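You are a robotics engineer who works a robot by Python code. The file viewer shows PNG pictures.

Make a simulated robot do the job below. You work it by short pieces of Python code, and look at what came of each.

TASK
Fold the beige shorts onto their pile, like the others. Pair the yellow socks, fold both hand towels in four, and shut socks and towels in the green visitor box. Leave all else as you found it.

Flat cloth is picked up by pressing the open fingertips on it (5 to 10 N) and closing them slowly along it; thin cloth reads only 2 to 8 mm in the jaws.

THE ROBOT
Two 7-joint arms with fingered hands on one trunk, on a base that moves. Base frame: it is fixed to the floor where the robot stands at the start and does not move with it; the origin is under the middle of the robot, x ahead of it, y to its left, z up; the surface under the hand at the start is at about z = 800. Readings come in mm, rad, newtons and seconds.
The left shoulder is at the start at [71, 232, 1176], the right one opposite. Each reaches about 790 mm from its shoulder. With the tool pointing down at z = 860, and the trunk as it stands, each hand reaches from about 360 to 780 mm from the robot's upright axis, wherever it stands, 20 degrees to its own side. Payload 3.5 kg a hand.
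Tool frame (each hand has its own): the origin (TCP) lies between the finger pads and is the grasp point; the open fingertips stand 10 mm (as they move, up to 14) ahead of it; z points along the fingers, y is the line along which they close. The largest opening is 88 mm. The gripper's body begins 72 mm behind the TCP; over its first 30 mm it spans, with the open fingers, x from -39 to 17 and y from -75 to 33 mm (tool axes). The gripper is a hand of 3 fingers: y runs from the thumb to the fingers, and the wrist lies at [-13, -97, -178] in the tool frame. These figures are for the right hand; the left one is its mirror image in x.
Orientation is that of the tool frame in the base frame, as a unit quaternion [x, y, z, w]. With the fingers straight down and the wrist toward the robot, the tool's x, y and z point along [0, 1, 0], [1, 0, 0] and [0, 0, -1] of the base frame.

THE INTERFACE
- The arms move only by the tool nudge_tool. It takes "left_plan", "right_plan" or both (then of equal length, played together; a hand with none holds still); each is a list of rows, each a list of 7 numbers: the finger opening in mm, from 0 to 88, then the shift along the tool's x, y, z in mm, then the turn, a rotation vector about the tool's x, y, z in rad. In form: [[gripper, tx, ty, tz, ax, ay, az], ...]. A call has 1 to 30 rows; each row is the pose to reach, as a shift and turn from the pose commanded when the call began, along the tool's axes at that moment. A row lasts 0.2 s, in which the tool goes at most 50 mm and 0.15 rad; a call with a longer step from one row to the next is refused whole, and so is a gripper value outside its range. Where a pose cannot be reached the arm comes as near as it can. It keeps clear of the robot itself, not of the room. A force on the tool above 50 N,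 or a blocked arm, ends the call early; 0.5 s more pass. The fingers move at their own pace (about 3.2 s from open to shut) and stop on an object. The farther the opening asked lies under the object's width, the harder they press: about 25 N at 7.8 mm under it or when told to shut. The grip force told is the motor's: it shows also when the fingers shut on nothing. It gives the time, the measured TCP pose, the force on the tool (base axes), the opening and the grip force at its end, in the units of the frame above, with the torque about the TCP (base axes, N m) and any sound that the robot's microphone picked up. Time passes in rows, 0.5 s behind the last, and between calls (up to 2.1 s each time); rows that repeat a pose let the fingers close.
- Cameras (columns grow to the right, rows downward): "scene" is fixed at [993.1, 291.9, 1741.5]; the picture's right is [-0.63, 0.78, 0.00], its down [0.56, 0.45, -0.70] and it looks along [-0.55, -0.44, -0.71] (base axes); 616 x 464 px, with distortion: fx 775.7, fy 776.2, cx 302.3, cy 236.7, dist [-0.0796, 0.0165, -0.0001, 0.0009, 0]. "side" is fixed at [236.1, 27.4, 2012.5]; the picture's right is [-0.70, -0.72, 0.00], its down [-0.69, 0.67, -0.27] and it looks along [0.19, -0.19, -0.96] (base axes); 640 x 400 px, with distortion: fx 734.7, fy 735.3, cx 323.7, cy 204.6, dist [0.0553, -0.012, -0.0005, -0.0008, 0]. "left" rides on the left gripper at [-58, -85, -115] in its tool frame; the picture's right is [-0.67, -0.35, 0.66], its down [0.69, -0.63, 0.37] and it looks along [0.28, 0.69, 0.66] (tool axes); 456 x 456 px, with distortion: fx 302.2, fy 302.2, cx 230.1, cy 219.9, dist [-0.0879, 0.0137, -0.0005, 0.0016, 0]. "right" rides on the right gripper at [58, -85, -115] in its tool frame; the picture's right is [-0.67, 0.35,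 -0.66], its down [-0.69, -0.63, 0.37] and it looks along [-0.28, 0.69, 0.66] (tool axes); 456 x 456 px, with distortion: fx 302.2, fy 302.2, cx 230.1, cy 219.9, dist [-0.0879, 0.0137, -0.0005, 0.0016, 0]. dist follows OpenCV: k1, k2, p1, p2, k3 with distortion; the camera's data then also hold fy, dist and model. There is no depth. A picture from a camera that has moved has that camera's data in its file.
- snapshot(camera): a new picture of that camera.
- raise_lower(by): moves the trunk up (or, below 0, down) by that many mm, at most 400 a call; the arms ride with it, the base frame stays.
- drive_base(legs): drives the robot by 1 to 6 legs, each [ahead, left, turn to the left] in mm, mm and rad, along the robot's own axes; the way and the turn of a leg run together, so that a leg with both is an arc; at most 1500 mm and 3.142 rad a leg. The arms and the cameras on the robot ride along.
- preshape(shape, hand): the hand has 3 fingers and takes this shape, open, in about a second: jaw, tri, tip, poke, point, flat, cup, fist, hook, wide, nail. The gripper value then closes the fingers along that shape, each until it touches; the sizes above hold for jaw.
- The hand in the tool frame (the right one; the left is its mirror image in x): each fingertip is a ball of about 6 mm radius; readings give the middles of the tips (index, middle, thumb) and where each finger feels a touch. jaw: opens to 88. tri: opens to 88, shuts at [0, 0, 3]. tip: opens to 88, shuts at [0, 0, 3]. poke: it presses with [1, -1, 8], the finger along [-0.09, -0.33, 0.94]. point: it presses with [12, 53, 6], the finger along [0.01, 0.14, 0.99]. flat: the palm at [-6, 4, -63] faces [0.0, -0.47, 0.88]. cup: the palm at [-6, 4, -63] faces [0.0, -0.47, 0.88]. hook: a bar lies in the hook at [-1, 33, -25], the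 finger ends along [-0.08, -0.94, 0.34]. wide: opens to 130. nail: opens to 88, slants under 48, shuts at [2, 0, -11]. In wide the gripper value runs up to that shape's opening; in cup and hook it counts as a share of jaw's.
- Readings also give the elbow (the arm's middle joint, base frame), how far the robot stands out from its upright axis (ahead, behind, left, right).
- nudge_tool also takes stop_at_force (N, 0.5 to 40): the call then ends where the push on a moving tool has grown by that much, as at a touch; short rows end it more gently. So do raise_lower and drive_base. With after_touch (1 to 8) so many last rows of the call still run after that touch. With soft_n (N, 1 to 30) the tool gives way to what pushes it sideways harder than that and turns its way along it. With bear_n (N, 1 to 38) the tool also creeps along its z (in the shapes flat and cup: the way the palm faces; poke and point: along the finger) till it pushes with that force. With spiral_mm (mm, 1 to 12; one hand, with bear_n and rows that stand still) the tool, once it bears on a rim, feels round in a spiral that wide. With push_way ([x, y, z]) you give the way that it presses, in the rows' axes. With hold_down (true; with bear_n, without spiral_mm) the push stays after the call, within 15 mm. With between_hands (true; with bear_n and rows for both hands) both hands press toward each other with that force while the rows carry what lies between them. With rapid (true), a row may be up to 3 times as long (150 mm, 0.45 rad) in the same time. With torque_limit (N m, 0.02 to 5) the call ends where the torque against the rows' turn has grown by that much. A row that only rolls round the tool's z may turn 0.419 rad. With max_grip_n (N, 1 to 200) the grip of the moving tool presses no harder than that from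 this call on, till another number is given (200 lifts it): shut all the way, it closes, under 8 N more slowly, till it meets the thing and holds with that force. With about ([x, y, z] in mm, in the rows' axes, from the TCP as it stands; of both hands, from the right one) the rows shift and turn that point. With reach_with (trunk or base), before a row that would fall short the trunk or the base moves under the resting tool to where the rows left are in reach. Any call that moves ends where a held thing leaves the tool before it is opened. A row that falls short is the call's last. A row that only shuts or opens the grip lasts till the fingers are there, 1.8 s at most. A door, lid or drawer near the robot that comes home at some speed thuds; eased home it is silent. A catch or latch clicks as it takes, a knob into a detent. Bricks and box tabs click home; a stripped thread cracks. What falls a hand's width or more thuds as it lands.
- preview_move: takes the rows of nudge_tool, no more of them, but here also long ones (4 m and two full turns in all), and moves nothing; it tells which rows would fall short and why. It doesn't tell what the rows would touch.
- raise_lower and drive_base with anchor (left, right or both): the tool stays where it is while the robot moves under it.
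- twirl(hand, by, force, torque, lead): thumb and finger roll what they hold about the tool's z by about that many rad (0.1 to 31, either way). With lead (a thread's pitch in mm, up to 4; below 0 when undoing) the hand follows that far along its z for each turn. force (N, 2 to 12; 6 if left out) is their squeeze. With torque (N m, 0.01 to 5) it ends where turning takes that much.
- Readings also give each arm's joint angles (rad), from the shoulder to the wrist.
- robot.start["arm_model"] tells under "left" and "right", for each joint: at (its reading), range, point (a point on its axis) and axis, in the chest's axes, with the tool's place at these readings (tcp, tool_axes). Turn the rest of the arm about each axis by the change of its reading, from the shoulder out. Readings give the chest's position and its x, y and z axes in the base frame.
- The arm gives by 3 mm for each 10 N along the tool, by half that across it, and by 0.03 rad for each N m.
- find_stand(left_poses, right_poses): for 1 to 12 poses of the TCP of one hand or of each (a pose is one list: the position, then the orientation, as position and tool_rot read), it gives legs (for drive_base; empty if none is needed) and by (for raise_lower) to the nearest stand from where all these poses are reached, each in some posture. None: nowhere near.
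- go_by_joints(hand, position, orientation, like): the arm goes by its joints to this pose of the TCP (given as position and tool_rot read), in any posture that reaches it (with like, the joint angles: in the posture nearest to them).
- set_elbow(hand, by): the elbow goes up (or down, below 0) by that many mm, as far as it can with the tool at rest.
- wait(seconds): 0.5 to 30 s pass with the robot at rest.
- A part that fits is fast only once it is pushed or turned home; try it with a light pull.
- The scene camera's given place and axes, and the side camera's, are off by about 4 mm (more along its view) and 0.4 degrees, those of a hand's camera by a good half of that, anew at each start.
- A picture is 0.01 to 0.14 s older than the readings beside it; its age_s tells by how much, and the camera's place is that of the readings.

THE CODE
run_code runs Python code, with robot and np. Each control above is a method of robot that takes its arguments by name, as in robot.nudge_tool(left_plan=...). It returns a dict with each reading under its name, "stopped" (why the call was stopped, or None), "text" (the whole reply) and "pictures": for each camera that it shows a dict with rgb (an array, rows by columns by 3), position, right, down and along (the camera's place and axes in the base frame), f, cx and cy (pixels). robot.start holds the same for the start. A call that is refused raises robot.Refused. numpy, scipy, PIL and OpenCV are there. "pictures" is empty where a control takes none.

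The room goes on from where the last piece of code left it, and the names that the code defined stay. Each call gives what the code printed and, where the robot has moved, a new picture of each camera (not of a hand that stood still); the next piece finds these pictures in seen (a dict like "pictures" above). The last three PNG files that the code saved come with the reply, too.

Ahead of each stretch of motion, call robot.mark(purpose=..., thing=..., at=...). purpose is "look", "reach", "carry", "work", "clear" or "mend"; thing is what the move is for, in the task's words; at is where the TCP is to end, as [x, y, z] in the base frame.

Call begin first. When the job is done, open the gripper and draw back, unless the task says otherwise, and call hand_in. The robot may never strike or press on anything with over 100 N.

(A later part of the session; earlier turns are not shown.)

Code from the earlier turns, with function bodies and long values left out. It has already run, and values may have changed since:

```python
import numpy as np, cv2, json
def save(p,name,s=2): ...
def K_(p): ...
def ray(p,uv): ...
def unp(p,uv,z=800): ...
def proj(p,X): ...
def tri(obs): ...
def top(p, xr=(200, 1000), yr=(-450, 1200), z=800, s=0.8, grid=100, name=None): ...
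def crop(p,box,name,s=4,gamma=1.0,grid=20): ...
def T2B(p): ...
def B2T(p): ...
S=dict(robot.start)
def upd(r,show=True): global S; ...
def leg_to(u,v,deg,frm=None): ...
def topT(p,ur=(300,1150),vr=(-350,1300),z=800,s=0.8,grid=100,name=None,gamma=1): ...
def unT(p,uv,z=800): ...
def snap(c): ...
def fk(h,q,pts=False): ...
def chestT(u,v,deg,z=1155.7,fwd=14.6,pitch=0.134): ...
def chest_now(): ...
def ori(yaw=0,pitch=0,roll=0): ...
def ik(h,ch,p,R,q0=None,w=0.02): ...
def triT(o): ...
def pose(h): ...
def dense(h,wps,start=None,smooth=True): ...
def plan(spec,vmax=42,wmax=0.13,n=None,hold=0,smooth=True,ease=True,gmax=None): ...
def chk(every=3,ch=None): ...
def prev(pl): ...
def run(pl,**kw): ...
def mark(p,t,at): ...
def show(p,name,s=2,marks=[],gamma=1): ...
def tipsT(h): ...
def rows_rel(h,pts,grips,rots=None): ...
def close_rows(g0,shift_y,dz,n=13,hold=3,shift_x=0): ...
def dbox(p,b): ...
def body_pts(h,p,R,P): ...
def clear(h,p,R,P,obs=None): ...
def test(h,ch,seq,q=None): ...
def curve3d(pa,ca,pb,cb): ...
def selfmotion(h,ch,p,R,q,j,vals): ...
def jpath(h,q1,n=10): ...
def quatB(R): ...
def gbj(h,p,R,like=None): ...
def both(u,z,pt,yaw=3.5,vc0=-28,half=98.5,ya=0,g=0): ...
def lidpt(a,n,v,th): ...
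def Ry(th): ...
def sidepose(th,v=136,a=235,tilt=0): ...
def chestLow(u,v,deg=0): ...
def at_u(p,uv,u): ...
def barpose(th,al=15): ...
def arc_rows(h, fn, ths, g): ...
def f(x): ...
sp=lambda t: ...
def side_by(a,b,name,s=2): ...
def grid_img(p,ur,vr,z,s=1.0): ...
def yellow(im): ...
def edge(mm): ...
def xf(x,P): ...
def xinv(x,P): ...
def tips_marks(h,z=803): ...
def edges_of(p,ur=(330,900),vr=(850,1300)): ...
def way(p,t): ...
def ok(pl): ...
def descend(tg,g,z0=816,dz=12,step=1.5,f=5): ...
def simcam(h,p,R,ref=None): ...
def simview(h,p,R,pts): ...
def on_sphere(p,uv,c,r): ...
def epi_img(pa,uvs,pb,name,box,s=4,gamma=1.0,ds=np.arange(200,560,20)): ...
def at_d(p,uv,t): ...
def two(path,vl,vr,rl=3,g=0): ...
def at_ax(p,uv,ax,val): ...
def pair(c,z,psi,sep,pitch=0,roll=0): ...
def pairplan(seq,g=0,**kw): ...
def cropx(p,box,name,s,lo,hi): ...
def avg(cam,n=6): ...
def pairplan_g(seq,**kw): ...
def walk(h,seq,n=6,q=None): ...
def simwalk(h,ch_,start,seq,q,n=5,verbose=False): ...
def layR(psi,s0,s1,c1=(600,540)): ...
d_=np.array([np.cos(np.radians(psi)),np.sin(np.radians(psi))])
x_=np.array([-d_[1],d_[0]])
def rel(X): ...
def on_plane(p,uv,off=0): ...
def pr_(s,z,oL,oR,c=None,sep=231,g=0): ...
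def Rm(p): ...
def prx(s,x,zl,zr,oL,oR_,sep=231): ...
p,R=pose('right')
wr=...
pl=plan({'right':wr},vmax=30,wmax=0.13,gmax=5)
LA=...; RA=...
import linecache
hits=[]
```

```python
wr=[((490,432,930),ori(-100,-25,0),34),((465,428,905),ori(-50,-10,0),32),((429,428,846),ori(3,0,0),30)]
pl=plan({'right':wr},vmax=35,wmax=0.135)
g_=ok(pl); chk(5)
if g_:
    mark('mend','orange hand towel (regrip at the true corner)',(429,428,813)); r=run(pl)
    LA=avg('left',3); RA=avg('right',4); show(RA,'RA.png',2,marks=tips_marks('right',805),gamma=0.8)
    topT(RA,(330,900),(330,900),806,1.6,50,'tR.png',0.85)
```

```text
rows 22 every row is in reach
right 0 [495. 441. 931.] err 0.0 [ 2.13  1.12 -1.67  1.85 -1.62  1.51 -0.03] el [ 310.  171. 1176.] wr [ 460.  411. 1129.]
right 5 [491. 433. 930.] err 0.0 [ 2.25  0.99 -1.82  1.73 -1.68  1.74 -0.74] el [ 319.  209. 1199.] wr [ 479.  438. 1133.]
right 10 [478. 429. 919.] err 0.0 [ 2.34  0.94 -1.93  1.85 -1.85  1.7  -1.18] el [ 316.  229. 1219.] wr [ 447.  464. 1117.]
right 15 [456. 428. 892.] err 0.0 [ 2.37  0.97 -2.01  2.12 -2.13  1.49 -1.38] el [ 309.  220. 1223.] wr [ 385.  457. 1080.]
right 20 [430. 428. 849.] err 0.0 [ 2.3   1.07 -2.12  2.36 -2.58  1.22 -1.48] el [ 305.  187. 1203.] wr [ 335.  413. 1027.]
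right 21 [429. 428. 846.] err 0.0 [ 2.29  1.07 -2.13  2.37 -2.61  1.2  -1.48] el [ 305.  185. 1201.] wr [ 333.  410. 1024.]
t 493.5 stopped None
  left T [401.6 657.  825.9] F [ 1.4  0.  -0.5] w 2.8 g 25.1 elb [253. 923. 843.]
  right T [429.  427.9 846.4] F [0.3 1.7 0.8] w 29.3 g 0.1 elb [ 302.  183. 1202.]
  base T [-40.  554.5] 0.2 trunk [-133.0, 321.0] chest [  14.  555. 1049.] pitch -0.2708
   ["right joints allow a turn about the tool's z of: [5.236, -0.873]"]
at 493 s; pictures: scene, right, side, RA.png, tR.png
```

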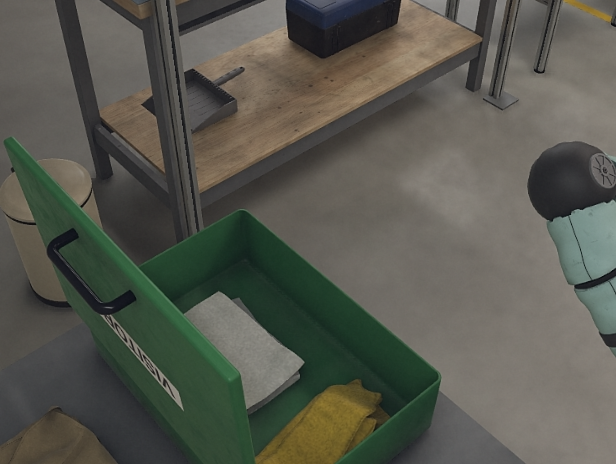

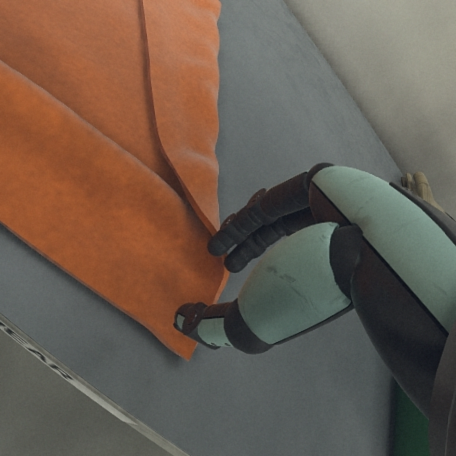

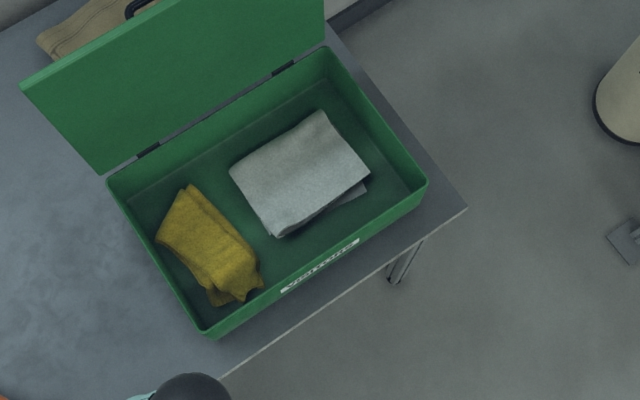

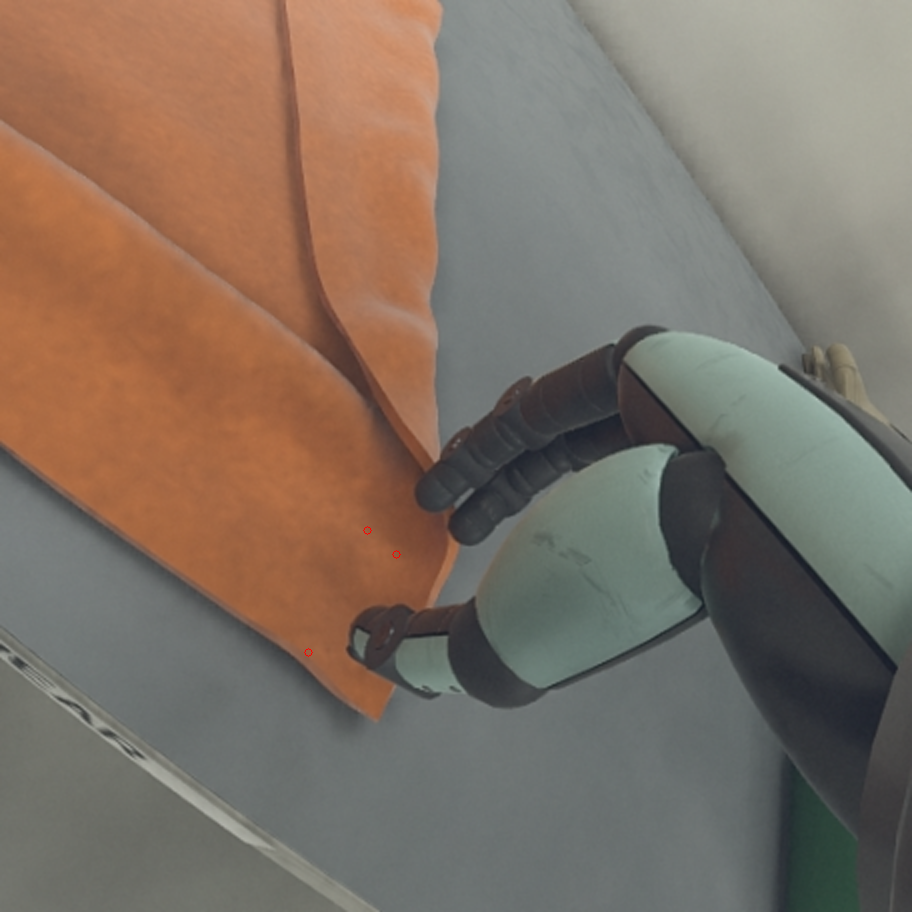

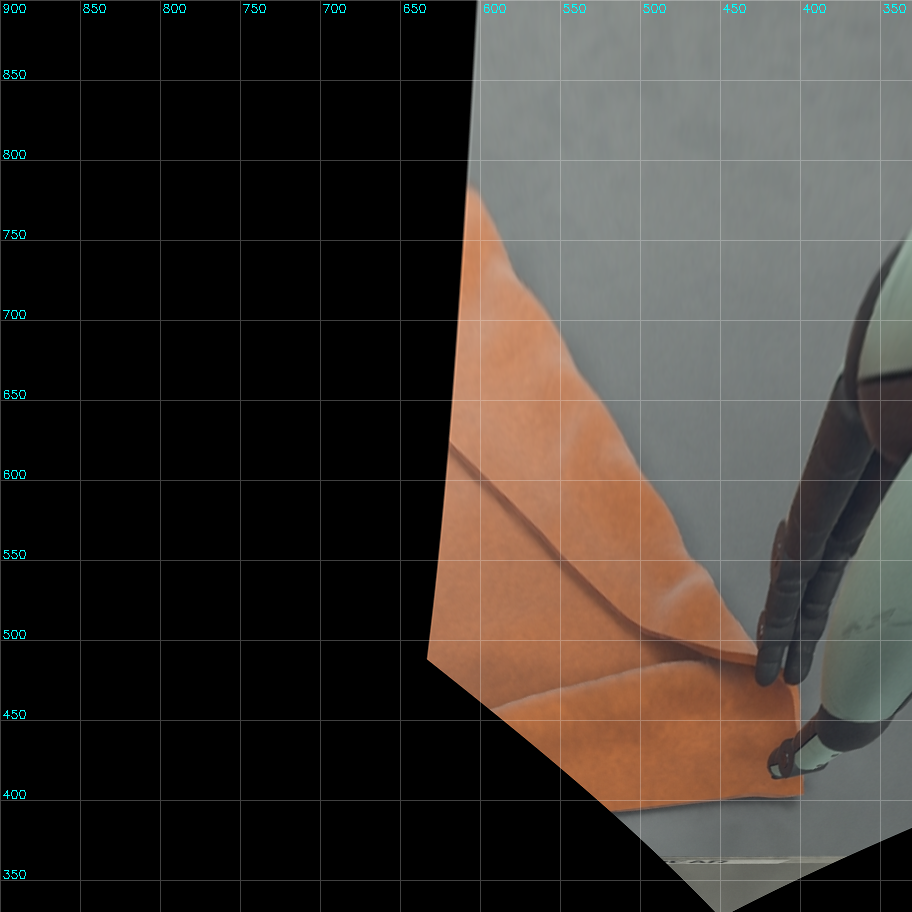

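```python
mark('mend','orange hand towel (pinch the corner)',(427,426,812))
r=descend({'right':(427,426)},32,z0=819,dz=14)
if r['stopped'] and pose('right')[0][2]<817:
    r=run({'right_plan':close_rows(32,0,1.6,n=8)}); print(S['right_fingertips'])
    RA=avg('right',3); crop(RA,(120,200,320,400),'cR.png',4,0.8)
```

```text
t 496.5 stopped stopped in row 10 (right hand): the force on the tool changed by as much as was asked; the commanded pose now lies on the row's line, as far along as the tool got
  left T [401.7 657.1 825.9] F [ 1.4  0.2 -0.6] w 2.8 g 25.5 elb [253. 922. 843.]
  right T [426.8 426.5 813.2] F [0.8 1.5 1.1] w 33.3 g 0.1 elb [ 318.  192. 1183.]
  base T [-40.  554.5] 0.2 trunk [-134.0, 321.0] chest [  15.  555. 1048.] pitch -0.2715
   ["right joints allow a turn about the tool's z of: [5.236, -3.142]", "stopped in row 10 (right hand): the force on the tool changed by as much as was asked; the commanded pose now lies on the row's line, as far along as the tool got"]
t 499.3 stopped None
  left T [401.3 656.7 826.1] F [ 1.4 -0.1 -0.6] w 2.8 g 25.0 elb [253. 922. 843.]
  right T [426.8 426.4 812.4] F [-1.1  0.1  7.1] w 4.6 g 24.7 elb [ 319.  192. 1182.]
  base T [-39.9 554.4] 0.2 trunk [-134.0, 321.0] chest [  14.  555. 1048.] pitch -0.2707
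   ['left_mean force: [1.39, -0.17, -0.63]', 'right_mean force: [-0.12, 1.32, 2.93]', "right joints allow a turn about the tool's z of: [5.585, -3.142]"]
[[5.1, 7.0, 3.4], [-8.7, 7.4, 2.5], [-1.0, -3.1, 0.2]]
at 499 s; pictures: scene, right, side, cR.png
```

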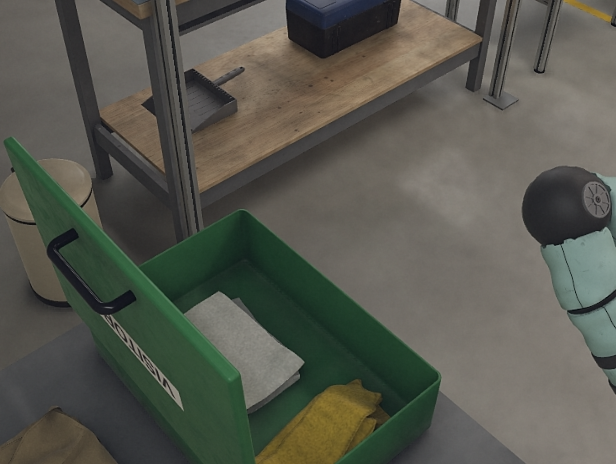

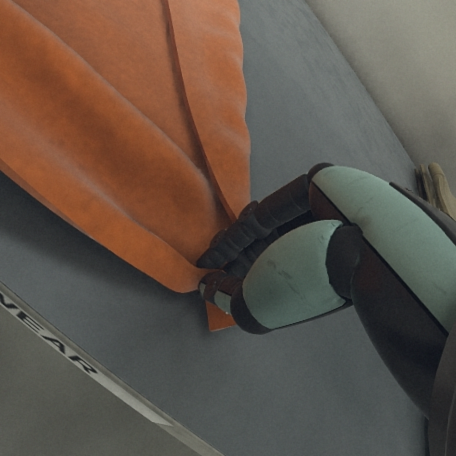

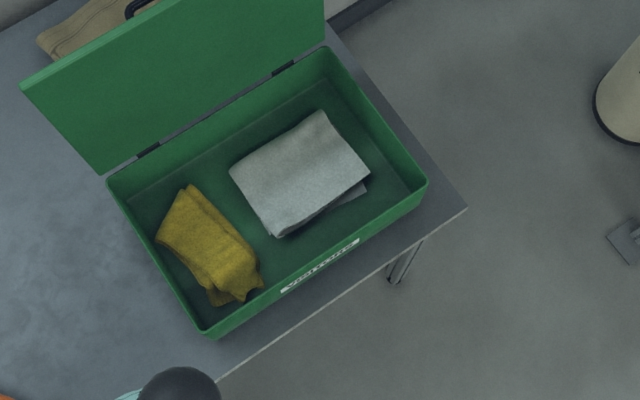

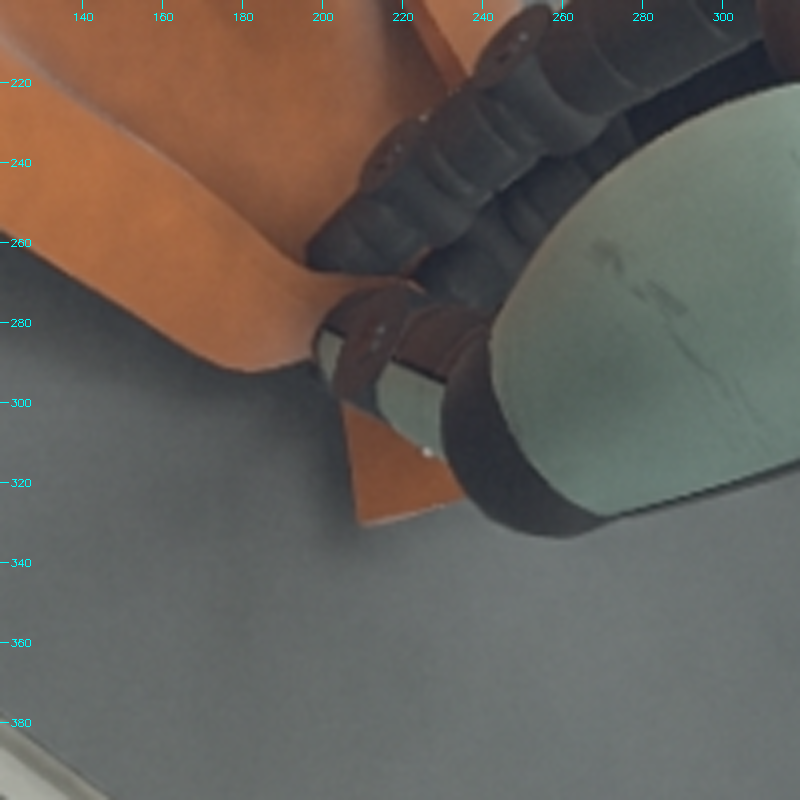

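```python
def pp(c,z,psi,sep,oL,oR_,g=0):
    x=np.array([-np.sin(np.radians(psi)),np.cos(np.radians(psi))]); c=np.array(c,float)
    return (np.r_[c+x*sep/2,z],oL,g),(np.r_[c-x*sep/2,z],oR_,g)
def both(W,**kw): return plan({'left':[w[0] for w in W],'right':[w[1] for w in W]},**kw)
W=[pp((425,542),880,7,230,ori(-5,15,6),ori(3,0,0)),pp((470,548),980,10,230,ori(-2,14,6),ori(6,3,0)),pp((560,560),1120,14,230,ori(4,14,5),ori(11,9,0)),pp((640,572),1240,18,230,ori(10,14,5),ori(16,14,0))]
pl=both(W,vmax=35)
g_=ok(pl); chk(3)
```

```text
rows 17 right hand would fall short: row 15, 16, 17 (row 15: joint 7 at its end (1 is at the shoulder); short by 14.0 mm and 0.017 rad; another posture of the arm reaches the last pose; with reach_with the robot looks for a place from which the rows are in reach)
left 0 [402. 657. 832.] err 0.0 [ 0.66  0.38 -0.65  2.48  0.74 -2.45  1.62] el [199. 868. 780.] wr [258. 665. 975.]
left 3 [419. 657. 907.] err 0.0 [ 0.76 -0.12 -0.32  2.44  0.79 -2.83  1.33] el [206. 722. 784.] wr [ 280.  661. 1055.]
left 6 [458. 662. 997.] err 3.9 [ 1.13 -0.37  0.02  2.27  0.55 -2.83  1.01] el [253. 638. 862.] wr [ 320.  659. 1140.]
left 7 [ 473.  664. 1024.] err 4.8 [ 1.26 -0.37  0.11  2.18  0.52 -2.83  0.99] el [271. 631. 889.] wr [ 336.  658. 1168.]
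left 8 [ 490.  666. 1052.] err 2.9 [ 1.4  -0.37  0.22  2.09  0.49 -2.83  0.96] el [287. 623. 921.] wr [ 353.  659. 1198.]
left 9 [ 507.  668. 1079.] err 0.0 [ 1.53 -0.35  0.32  1.98  0.47 -2.83  0.96] el [300. 619. 952.] wr [ 370.  659. 1228.]
left 12 [ 556.  675. 1160.] err 0.0 [ 1.81 -0.17  0.42  1.61  0.47 -2.75  1.03] el [ 338.  645. 1034.] wr [ 420.  658. 1309.]
left 15 [ 600.  681. 1233.] err 0.0 [ 2.04  0.06  0.38  1.14  0.47 -2.55  1.07] el [ 351.  685. 1121.] wr [ 466.  655. 1383.]
left 16 [ 604.  681. 1240.] err 0.0 [ 2.06  0.08  0.36  1.09  0.47 -2.52  1.07] el [ 350.  689. 1131.] wr [ 470.  655. 1389.]
right 0 [428. 426. 821.] err 0.0 [ 2.22  1.03 -2.15  2.36 -2.71  1.2  -1.41] el [ 316.  191. 1186.] wr [331. 408. 999.]
right 3 [450. 429. 909.] err 0.0 [ 2.44  1.15 -2.09  2.3  -2.35  1.14 -1.69] el [ 275.  175. 1232.] wr [ 351.  410. 1086.]
right 6 [500. 436. 997.] err 0.0 [ 2.55  1.17 -2.03  2.08 -2.05  1.1  -2.05] el [ 256.  174. 1254.] wr [ 394.  411. 1168.]
right 9 [ 557.  444. 1079.] err 0.0 [ 2.58  1.11 -1.95  1.76 -1.84  1.1  -2.39] el [ 259.  192. 1264.] wr [ 443.  412. 1243.]
right 12 [ 616.  453. 1160.] err 0.0 [ 2.55  0.98 -1.86  1.33 -1.66  1.15 -2.77] el [ 278.  230. 1268.] wr [ 494.  412. 1317.]
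right 14 [ 656.  459. 1213.] err 4.5 [ 2.54  0.85 -1.83  1.02 -1.57  1.17 -2.97] el [ 291.  266. 1267.] wr [ 520.  415. 1358.]
right 15 [ 671.  462. 1233.] err 9.9 [ 2.54  0.82 -1.82  0.95 -1.57  1.15 -2.97] el [ 294.  275. 1268.] wr [ 523.  417. 1366.]
right 16 [ 676.  463. 1240.] err 11.8 [ 2.54  0.81 -1.82  0.93 -1.57  1.13 -2.97] el [ 294.  279. 1268.] wr [ 524.  417. 1369.]
at 499 s; pictures: scene, side
```

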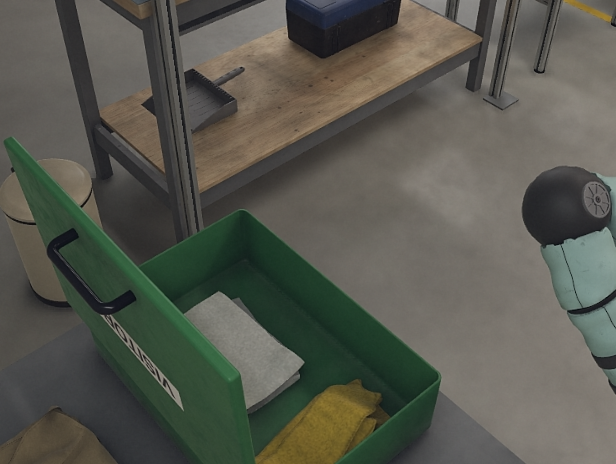

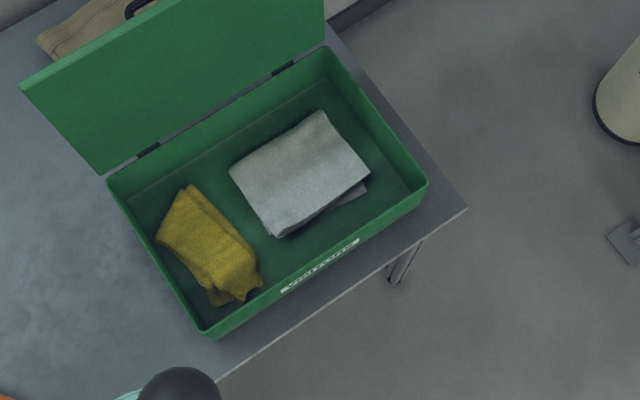

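```python
W=[pp((435,544),875,7,230,ori(-6,13,6),ori(2,0,0)),pp((490,551),975,10,230,ori(-4,11,6),ori(1,2,0)),pp((572,562),1115,14,230,ori(2,12,5),ori(0,6,0)),pp((640,572),1240,18,230,ori(8,13,5),ori(-2,10,0))]
pl=both(W,vmax=33)
if ok(pl):
    mark('mend','orange hand towel',W[-1][0][0]); r=run(pl); print(S['left_joint angles'],S['right_joint angles'])
    LA=avg('left',3); RA=avg('right',3); show(RA,'RA.png',2,gamma=0.8); show(LA,'LA.png',2,gamma=0.8)
else: chk(3)
```

```text
rows 18 right hand would fall short: row 17, 18 (row 17: joint 7 at its end (1 is at the shoulder); short by 11.0 mm and 0.0 rad; the last pose is in reach with the trunk moved by 50.0 mm; with reach_with the robot looks for a place from which the rows are in reach)
left 0 [403. 657. 832.] err 0.0 [ 0.75  0.5  -0.72  2.48  0.88 -2.49  1.82] el [226. 896. 806.] wr [260. 665. 974.]
left 3 [431. 659. 897.] err 0.0 [ 0.77 -0.05 -0.29  2.4   0.91 -2.83  1.39] el [216. 742. 785.] wr [ 298.  666. 1050.]
left 6 [471. 664. 977.] err 0.7 [ 1.12 -0.37  0.09  2.22  0.62 -2.83  0.98] el [253. 640. 861.] wr [ 342.  667. 1133.]
left 7 [ 485.  666. 1003.] err 1.5 [ 1.24 -0.37  0.17  2.15  0.58 -2.83  0.96] el [270. 633. 885.] wr [ 355.  667. 1157.]
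left 9 [ 513.  670. 1055.] err 0.0 [ 1.48 -0.34  0.33  1.98  0.53 -2.83  0.95] el [299. 626. 939.] wr [ 382.  667. 1211.]
left 12 [ 554.  675. 1134.] err 0.0 [ 1.75 -0.19  0.43  1.67  0.53 -2.79  1.01] el [ 335.  643. 1015.] wr [ 422.  665. 1288.]
left 15 [ 592.  680. 1213.] err 0.0 [ 1.98  0.02  0.41  1.26  0.52 -2.63  1.06] el [ 352.  678. 1100.] wr [ 459.  661. 1366.]
left 17 [ 604.  681. 1240.] err 0.0 [ 2.07  0.1   0.37  1.08  0.52 -2.53  1.07] el [ 350.  693. 1133.] wr [ 472.  660. 1392.]
right 0 [429. 427. 820.] err 0.0 [ 2.22  1.03 -2.15  2.35 -2.71  1.2  -1.41] el [ 317.  192. 1185.] wr [333. 409. 998.]
right 3 [461. 431. 899.] err 0.0 [ 2.4   1.11 -2.09  2.26 -2.36  1.14 -1.66] el [ 286.  184. 1227.] wr [ 363.  416. 1076.]
right 6 [511. 438. 977.] err 0.0 [ 2.51  1.1  -2.03  2.02 -2.08  1.15 -1.96] el [ 272.  190. 1249.] wr [ 408.  423. 1151.]
right 9 [ 562.  445. 1055.] err 0.0 [ 2.56  1.04 -1.97  1.73 -1.89  1.2  -2.25] el [ 271.  211. 1264.] wr [ 452.  431. 1226.]
right 12 [ 612.  452. 1134.] err 0.0 [ 2.58  0.91 -1.93  1.34 -1.76  1.29 -2.55] el [ 281.  250. 1272.] wr [ 495.  440. 1299.]
right 15 [ 660.  460. 1213.] err 0.0 [ 2.55  0.65 -1.9   0.73 -1.66  1.44 -2.94] el [ 301.  324. 1265.] wr [ 536.  451. 1374.]
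right 16 [ 672.  462. 1233.] err 4.8 [ 2.57  0.6  -1.97  0.62 -1.58  1.41 -2.97] el [ 300.  341. 1266.] wr [ 537.  453. 1385.]
right 17 [ 676.  463. 1240.] err 7.0 [ 2.57  0.59 -1.97  0.6  -1.58  1.4  -2.97] el [ 300.  344. 1266.] wr [ 536.  453. 1388.]
at 499 s; pictures: scene, side
```

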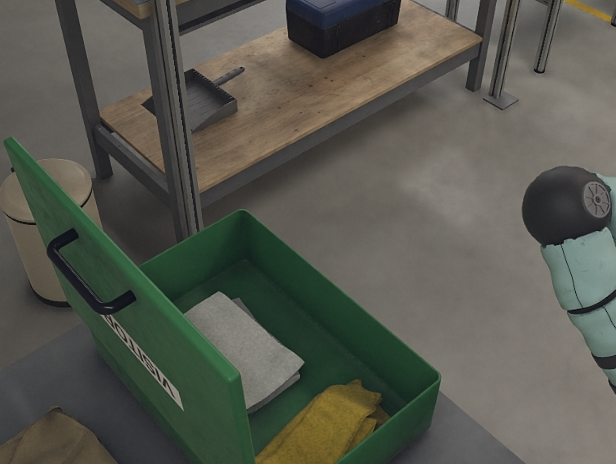

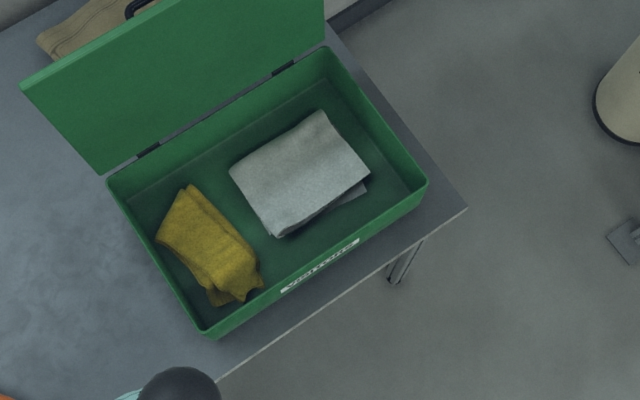

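```python
qR=np.array(S['right_joint angles']); ch_=chest_now()
for top in [(640,572),(610,562)]:
  for o_ in [(0,20,0),(0,30,0),(10,25,0),(0,20,-10),(0,20,10),(-10,20,0),(10,30,10),(15,35,0)]:
    seq=[(w[1][0],w[1][1]) for w in W[:2]]+[(W[2][1][0],ori(o_[0]*0.6,o_[1]*0.6,o_[2]*0.6)),(pp(top,1240,18,230,0,0)[1][0],ori(*o_))]
    o,q=simwalk('right',ch_,pose('right'),seq,qR); print(top,o_,[float(a) for a in o],q.round(2))
```

```text
(640, 572) (0, 20, 0) [0.0, 0.0, 0.0, 0.0] [ 2.57  0.71 -1.88  0.84 -1.74  1.24 -2.78]
(640, 572) (0, 30, 0) [0.0, 0.0, 0.0, 0.0] [ 2.6   0.82 -1.91  1.13 -1.95  1.07 -2.44]
(640, 572) (10, 25, 0) [0.0, 0.0, 0.0, 0.0] [ 2.54  0.84 -1.81  1.02 -1.72  1.05 -2.79]
(640, 572) (0, 20, -10) [0.0, 0.0, 0.0, 0.0] [ 2.6   0.6  -1.96  0.76 -1.8   1.33 -2.86]
(640, 572) (0, 20, 10) [0.0, 0.0, 0.0, 0.0] [ 2.53  0.8  -1.79  0.91 -1.67  1.15 -2.72]
(640, 572) (-10, 20, 0) [0.0, 0.0, 0.0, 0.0] [ 2.59  0.62 -1.95  0.77 -1.82  1.35 -2.67]
(640, 572) (10, 30, 10) [0.0, 0.0, 0.0, 0.0] [ 2.48  0.96 -1.73  1.15 -1.69  0.85 -2.65]
(640, 572) (15, 35, 0) [0.0, 0.0, 0.0, 0.0] [ 2.53  0.97 -1.81  1.24 -1.86  0.79 -2.54]
(610, 562) (0, 20, 0) [0.0, 0.0, 0.0, 0.0] [ 2.64  0.83 -1.9   1.08 -1.79  1.24 -2.66]
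(610, 562) (0, 30, 0) [0.0, 0.0, 0.0, 0.0] [ 2.67  0.91 -1.93  1.31 -2.    1.1  -2.36]
(610, 562) (10, 25, 0) [0.0, 0.0, 0.0, 0.0] [ 2.6   0.95 -1.84  1.22 -1.77  1.05 -2.68]
(610, 562) (0, 20, -10) [0.0, 0.0, 0.0, 0.0] [ 2.68  0.73 -1.98  1.02 -1.85  1.34 -2.73]
(610, 562) (0, 20, 10) [0.0, 0.0, 0.0, 0.0] [ 2.59  0.92 -1.82  1.13 -1.72  1.14 -2.6 ]
(610, 562) (-10, 20, 0) [0.0, 0.0, 0.0, 0.0] [ 2.67  0.74 -1.97  1.03 -1.86  1.36 -2.55]
(610, 562) (10, 30, 10) [0.0, 0.0, 0.0, 0.0] [ 2.54  1.06 -1.77  1.33 -1.75  0.86 -2.55]
(610, 562) (15, 35, 0) [0.0, 0.0, 0.0, 0.0] [ 2.59  1.06 -1.84  1.41 -1.93  0.82 -2.45]
at 499 s; pictures: none, as the robot has not moved
```

```python
W=[pp((435,544),875,7,230,ori(-6,13,6),ori(2,0,0)),pp((490,551),975,10,230,ori(-4,11,6),ori(2,4,0)),pp((572,562),1115,14,230,ori(2,12,5),ori(3,14,1)),pp((640,572),1240,18,230,ori(8,15,5),ori(4,24,3))]
pl=both(W,vmax=33)
if ok(pl):
    mark('mend','orange hand towel',W[-1][0][0]); r=run(pl); print(S['left_joint angles'],S['right_joint angles'])
    LA=avg('left',3); RA=avg('right',3); show(RA,'RA.png',2,gamma=0.8); show(LA,'LA.png',2,gamma=0.8)
```

```text
rows 18 every row is in reach
t 503.9 stopped None
  left T [ 605.4  680.7 1239.6] F [ 0.2  0.  -1.5] w 2.7 g 25.6 elb [ 344.  826. 1188.]
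  right T [ 676.   463.6 1238.4] F [-0.1  0.4  0.5] w 0.9 g 25.3 elb [ 287.  275. 1273.]
  base T [-40.  554.5] 0.2 trunk [-134.0, 321.0] chest [  16.  555. 1047.] pitch -0.2738
   ["left joints allow a turn about the tool's z of: [1.396, -1.047]", "right joints allow a turn about the tool's z of: [0.873, -0.175]"]
[2.145, 0.675, -0.686, 1.148, 1.639, -2.384, 1.602] [2.573, 0.819, -1.836, 1.018, -1.758, 1.1, -2.684]
at 505 s; pictures: scene, right, left, side, RA.png, LA.png
```

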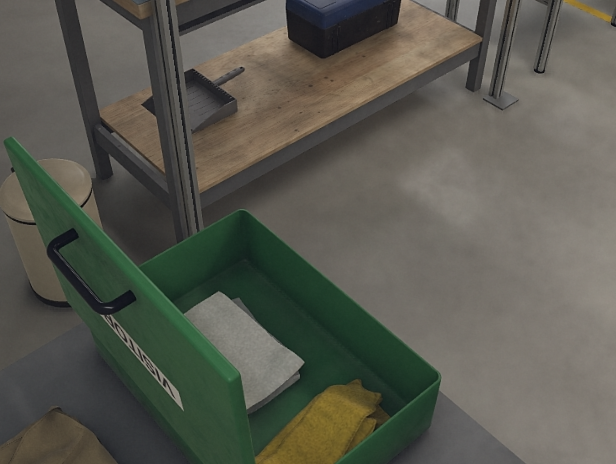

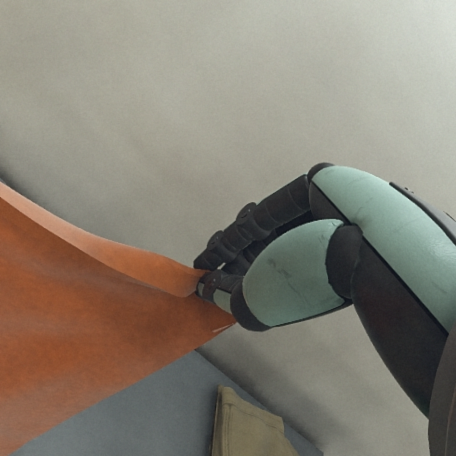

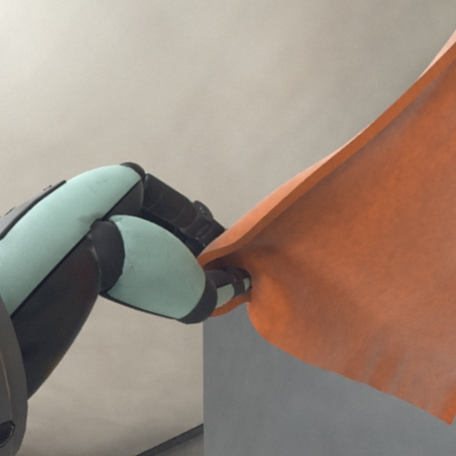

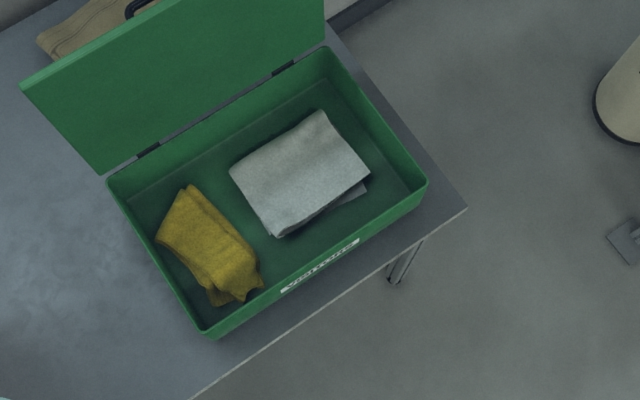

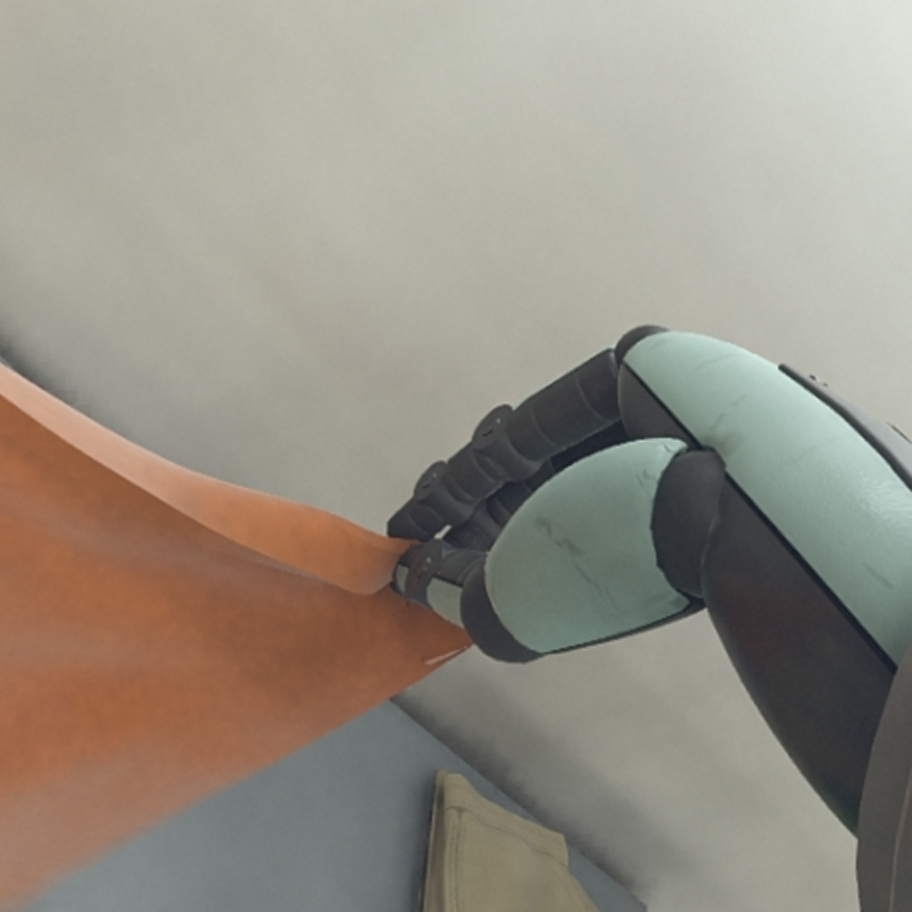

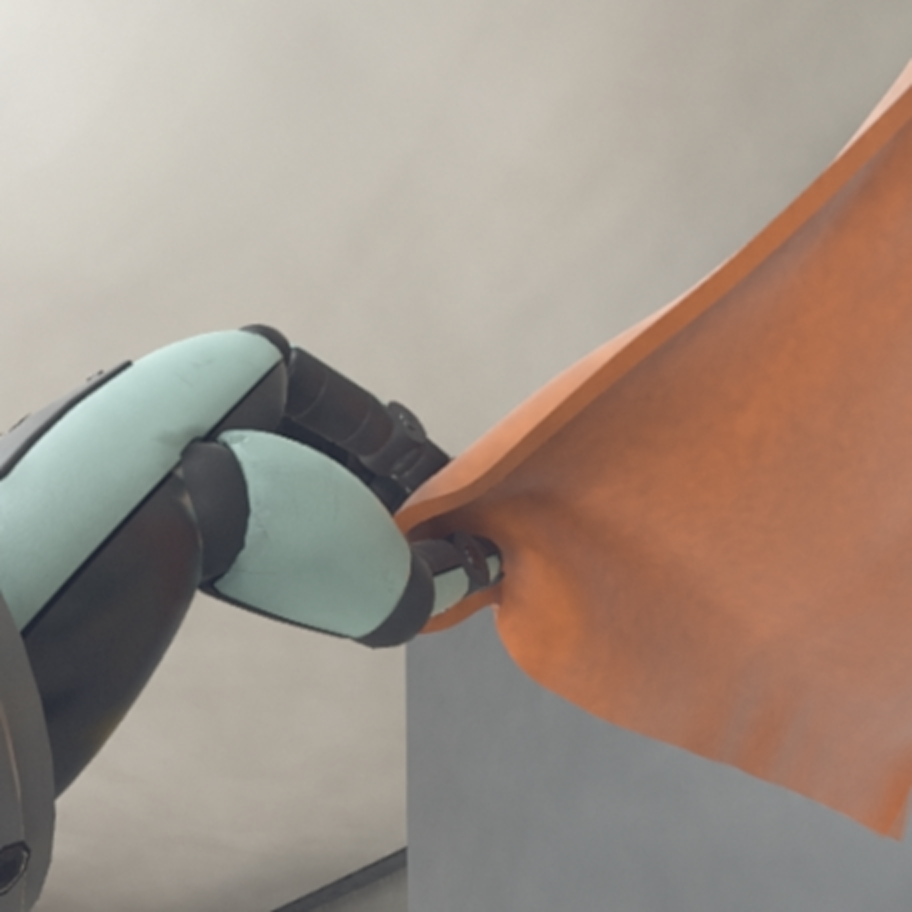

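```python
pr=pose('right')[0]
for px in [(250,325),(300,360),(380,388),(450,420),(456,395)]:
    print('L',px,[rel(on_plane(LA,px,o)).tolist() for o in (-20,0,20,40)])
for px in [(235,323),(196,348),(100,403),(20,450)]:
    print('R',px,[rel(on_plane(RA,px,o)).tolist() for o in (-20,0,20,40,80)])
print(S['right_fingertips'],rel(B2T(RA['position'])),rel(B2T(LA['position'])))
RA=avg('right',6); crop(RA,(130,230,290,370),'cR.png',6,0.8)
```

```text
L (250, 325) [[-20.0, 240.0, 1233.0], [0.0, 252.0, 1215.0], [20.0, 264.0, 1197.0], [40.0, 276.0, 1180.0]]
L (300, 360) [[-20.0, 249.0, 1190.0], [0.0, 262.0, 1163.0], [20.0, 276.0, 1137.0], [40.0, 290.0, 1111.0]]
L (380, 388) [[-20.0, 250.0, 1107.0], [-0.0, 263.0, 1064.0], [20.0, 277.0, 1022.0], [40.0, 291.0, 979.0]]
L (450, 420) [[-20.0, 260.0, 969.0], [-0.0, 275.0, 900.0], [20.0, 291.0, 830.0], [40.0, 307.0, 760.0]]
L (456, 395) [[-20.0, 233.0, 1004.0], [0.0, 244.0, 941.0], [20.0, 255.0, 878.0], [40.0, 265.0, 815.0]]
R (235, 323) [[-20.0, -13.0, 1237.0], [0.0, -34.0, 1220.0], [20.0, -56.0, 1203.0], [40.0, -77.0, 1186.0], [80.0, -119.0, 1151.0]]
R (196, 348) [[-20.0, -12.0, 1210.0], [-0.0, -33.0, 1187.0], [20.0, -54.0, 1164.0], [40.0, -75.0, 1141.0], [80.0, -117.0, 1095.0]]
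R (100, 403) [[-20.0, -6.0, 1129.0], [0.0, -25.0, 1087.0], [20.0, -45.0, 1046.0], [40.0, -64.0, 1005.0], [80.0, -104.0, 923.0]]
R (20, 450) [[-20.0, 0.0, 1021.0], [0.0, -18.0, 956.0], [20.0, -36.0, 890.0], [40.0, -55.0, 825.0], [80.0, -91.0, 694.0]]
[[6.7, 6.4, 2.6], [-8.4, 7.0, 3.1], [0.2, -3.2, 0.9]] [-110.   82. 1313.] [-121.  180. 1323.]
at 507 s; pictures: cR.png
```

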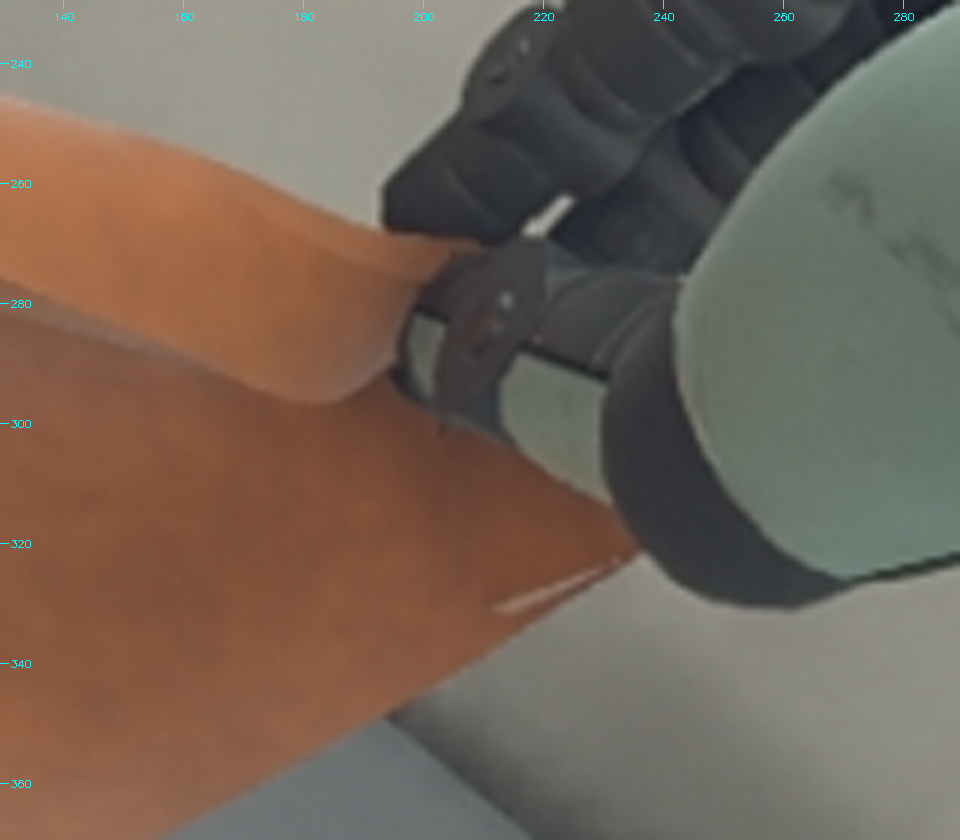

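```python
c0=(pose('left')[0][:2]+pose('right')[0][:2])/2; print(c0)
prof=[(14,1200,22,14),(12,1168,19,13),(-16,1140,16,12),(-52,1110,13,10),(-95,1070,9,7),(-138,1022,5,3),(-170,980,0,0)]
W=[pp(c0+d_*s,z,18,230,ori(8+i*0.5,pl_,5),ori(4+i*1.5,pr2,2)) for i,(s,z,pr2,pl_) in enumerate(prof)]
pl=both(W,vmax=22)
if ok(pl):
    mark('work','orange hand towel (first fold)',W[-1][0][0]); r=run(pl)
    LA=avg('left',3); RA=avg('right',3); show(RA,'RA.png',2,gamma=0.8); show(LA,'LA.png',2,gamma=0.8)
else: chk(3)
```

```text
[640.71323627 572.15441435]
rows 18 every row is in reach
t 511.9 stopped None
  left T [442.8 628.3 980.5] F [ 0.2 -1.1 -1.2] w 2.7 g 25.1 elb [ 345.  894. 1138.]
  right T [513.6 410.9 980.1] F [-1.1  0.3  0. ] w 0.8 g 25.8 elb [ 254.  146. 1230.]
  base T [-40.  554.5] 0.2 trunk [-134.0, 321.0] chest [  15.  555. 1049.] pitch -0.2706
   ["left joints allow a turn about the tool's z of: [2.443, -1.047]", "right joints allow a turn about the tool's z of: [5.76, -0.349]"]
at 512 s; pictures: scene, right, left, side, RA.png, LA.png
```

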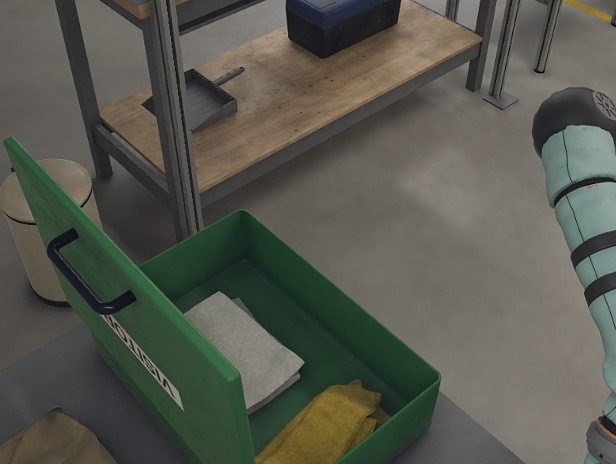

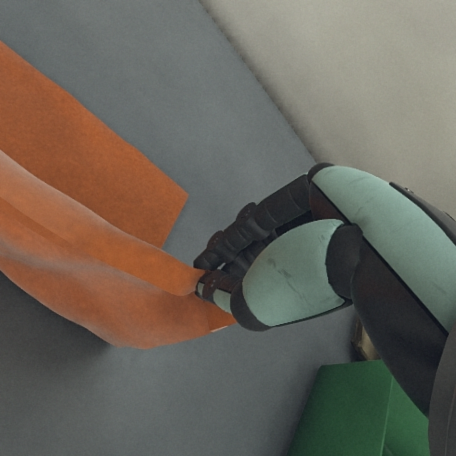

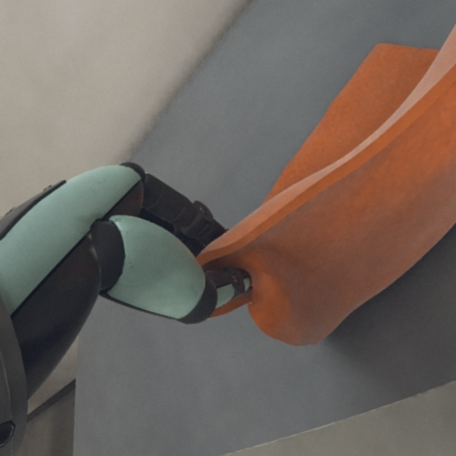

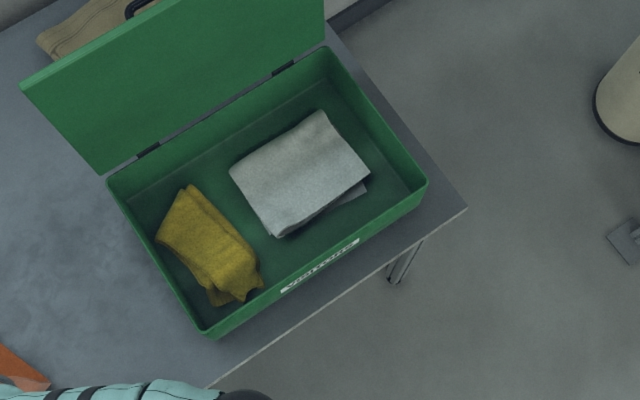

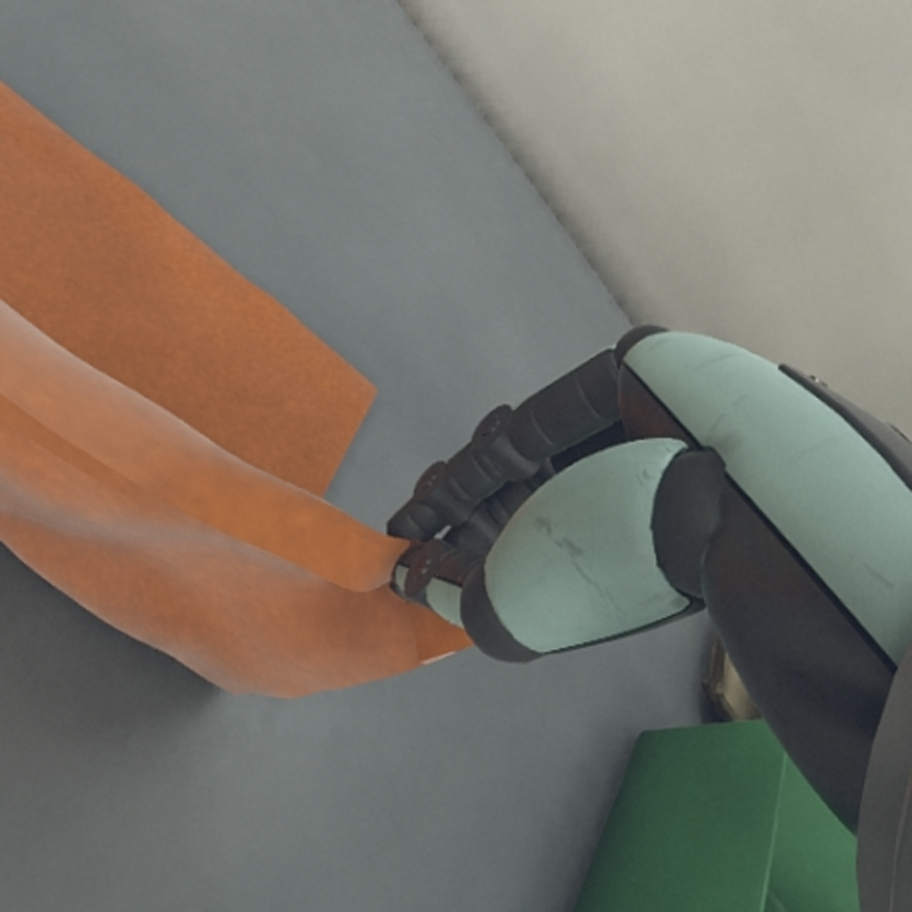

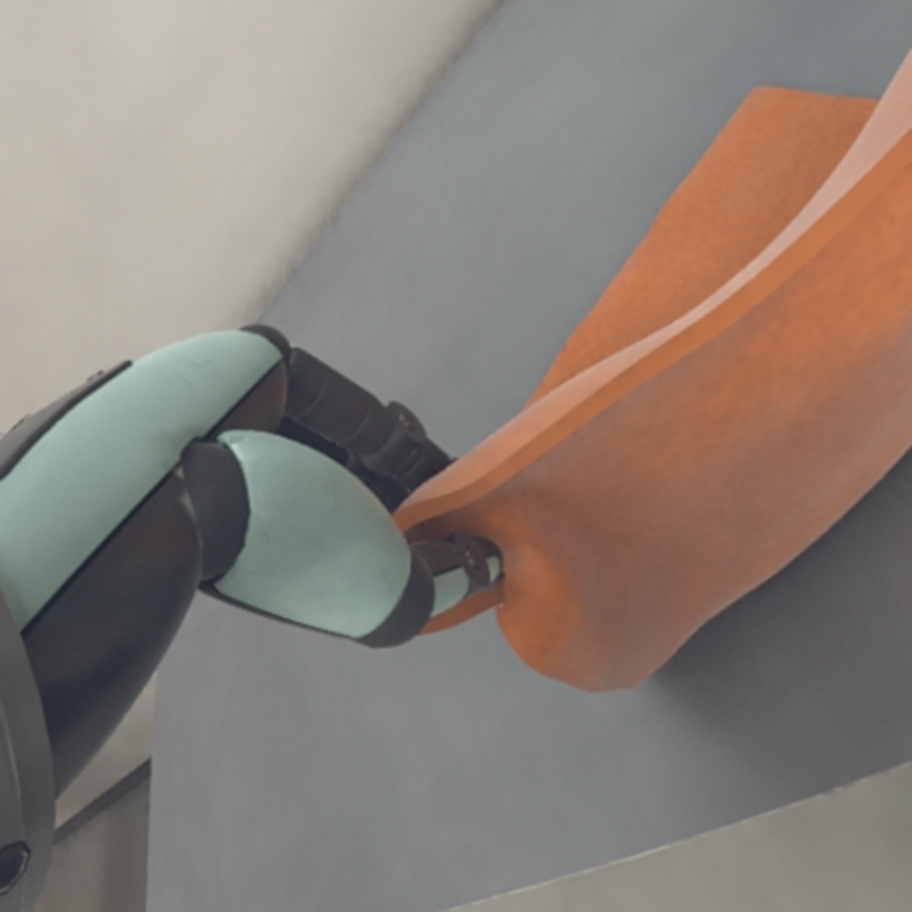

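```python
pr=pose('right')[0]
for px in [(188,195),(100,118),(0,41),(163,248),(112,345)]:
    X=unT(RA,px,804); print('R',px,X.round(),rel(X))
for px in [(378,44),(438,50),(330,105),(268,198),(320,343)]:
    X=unT(LA,px,804); print('L',px,X.round(),rel(X))
print(rel(pose('left')[0]))
```

```text
R (188, 195) [702. 465. 804.] [196.  -7. 804.]
R (100, 118) [662. 605. 804.] [201. 138. 804.]
R (0, 41) [612. 730. 804.] [193. 273. 804.]
R (163, 248) [619. 431. 804.] [107. -13. 804.]
R (112, 345) [508. 392. 804.] [-11. -16. 804.]
L (378, 44) [711. 463. 804.] [204. -12. 804.]
L (438, 50) [638. 435. 804.] [126. -16. 804.]
L (330, 105) [688. 550. 804.] [209.  79. 804.]
L (268, 198) [635. 683. 804.] [200. 222. 804.]
L (320, 343) [441. 693. 804.] [ 18. 290. 804.]
[ -0. 229. 980.]
at 512 s; pictures: none, as the robot has not moved
```

```python
c1=(pose('left')[0][:2]+pose('right')[0][:2])/2
prof=[(30,3,968,-3),(75,8,938,-8),(116,12,896,-13),(146,14,854,-17),(159,15,826,-19)]
W=[pp(c1+d_*s+x_*x,z,18,231,ori(12+i*0.5,pt,5),ori(14+i*0.8,pt*0.8,1)) for i,(s,x,z,pt) in enumerate(prof)]
pl=both(W,vmax=20)
if ok(pl):
    mark('work','orange hand towel (first fold)',W[-1][0][0]); r=run(pl)
    LA=avg('left',3); RA=avg('right',3); show(RA,'RA.png',2,gamma=0.8); show(LA,'LA.png',2,gamma=0.8)
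else: chk(3)
```

```text
rows 14 right hand would fall short: row 13, 14 (row 13: joint 7 at its end (1 is at the shoulder); short by 7.0 mm and 0.017 rad; another posture of the arm reaches the last pose; with reach_with the robot looks for a place from which the rows are in reach)
left 0 [447. 630. 979.] err 0.0 [ 1.93  0.88 -1.16  2.08  2.12 -2.36  2.58] el [ 348.  895. 1130.] wr [ 353.  609. 1158.]
left 3 [489. 650. 956.] err 0.0 [ 1.77  0.87 -1.07  1.93  2.02 -2.32  2.37] el [ 351.  907. 1090.] wr [ 411.  631. 1142.]
left 6 [530. 668. 920.] err 0.0 [ 1.63  0.83 -0.99  1.74  1.9  -2.25  2.14] el [ 353.  907. 1049.] wr [ 468.  652. 1112.]
left 9 [564. 683. 876.] err 0.0 [ 1.53  0.76 -0.94  1.54  1.77 -2.15  1.91] el [ 354.  898. 1015.] wr [ 518.  669. 1073.]
left 12 [587. 692. 830.] err 0.0 [ 1.47  0.68 -0.92  1.35  1.66 -2.04  1.73] el [355. 883. 990.] wr [ 554.  681. 1030.]
left 13 [589. 693. 826.] err 0.0 [ 1.47  0.68 -0.92  1.33  1.65 -2.03  1.72] el [355. 882. 988.] wr [ 557.  682. 1026.]
right 0 [518. 412. 979.] err 0.0 [ 2.43  1.25 -1.98  1.98 -1.9   0.99 -2.33] el [ 261.  151. 1228.] wr [ 429.  372. 1157.]
right 3 [561. 430. 956.] err 0.0 [ 2.33  1.08 -1.96  1.75 -1.78  0.98 -2.48] el [ 298.  188. 1215.] wr [ 484.  394. 1140.]
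right 6 [601. 449. 920.] err 0.0 [ 2.21  0.91 -1.93  1.48 -1.66  0.98 -2.65] el [ 334.  227. 1186.] wr [ 537.  415. 1109.]
right 9 [635. 463. 876.] err 0.0 [ 2.08  0.74 -1.89  1.18 -1.57  1.02 -2.84] el [ 361.  266. 1143.] wr [ 584.  432. 1070.]
right 12 [659. 472. 830.] err 2.6 [ 1.94  0.6  -1.83  0.94 -1.57  1.06 -2.97] el [ 375.  297. 1097.] wr [ 611.  444. 1026.]
right 13 [660. 473. 826.] err 3.2 [ 1.94  0.59 -1.83  0.93 -1.57  1.05 -2.97] el [ 376.  299. 1093.] wr [ 612.  445. 1022.]
at 512 s; pictures: scene, side
```

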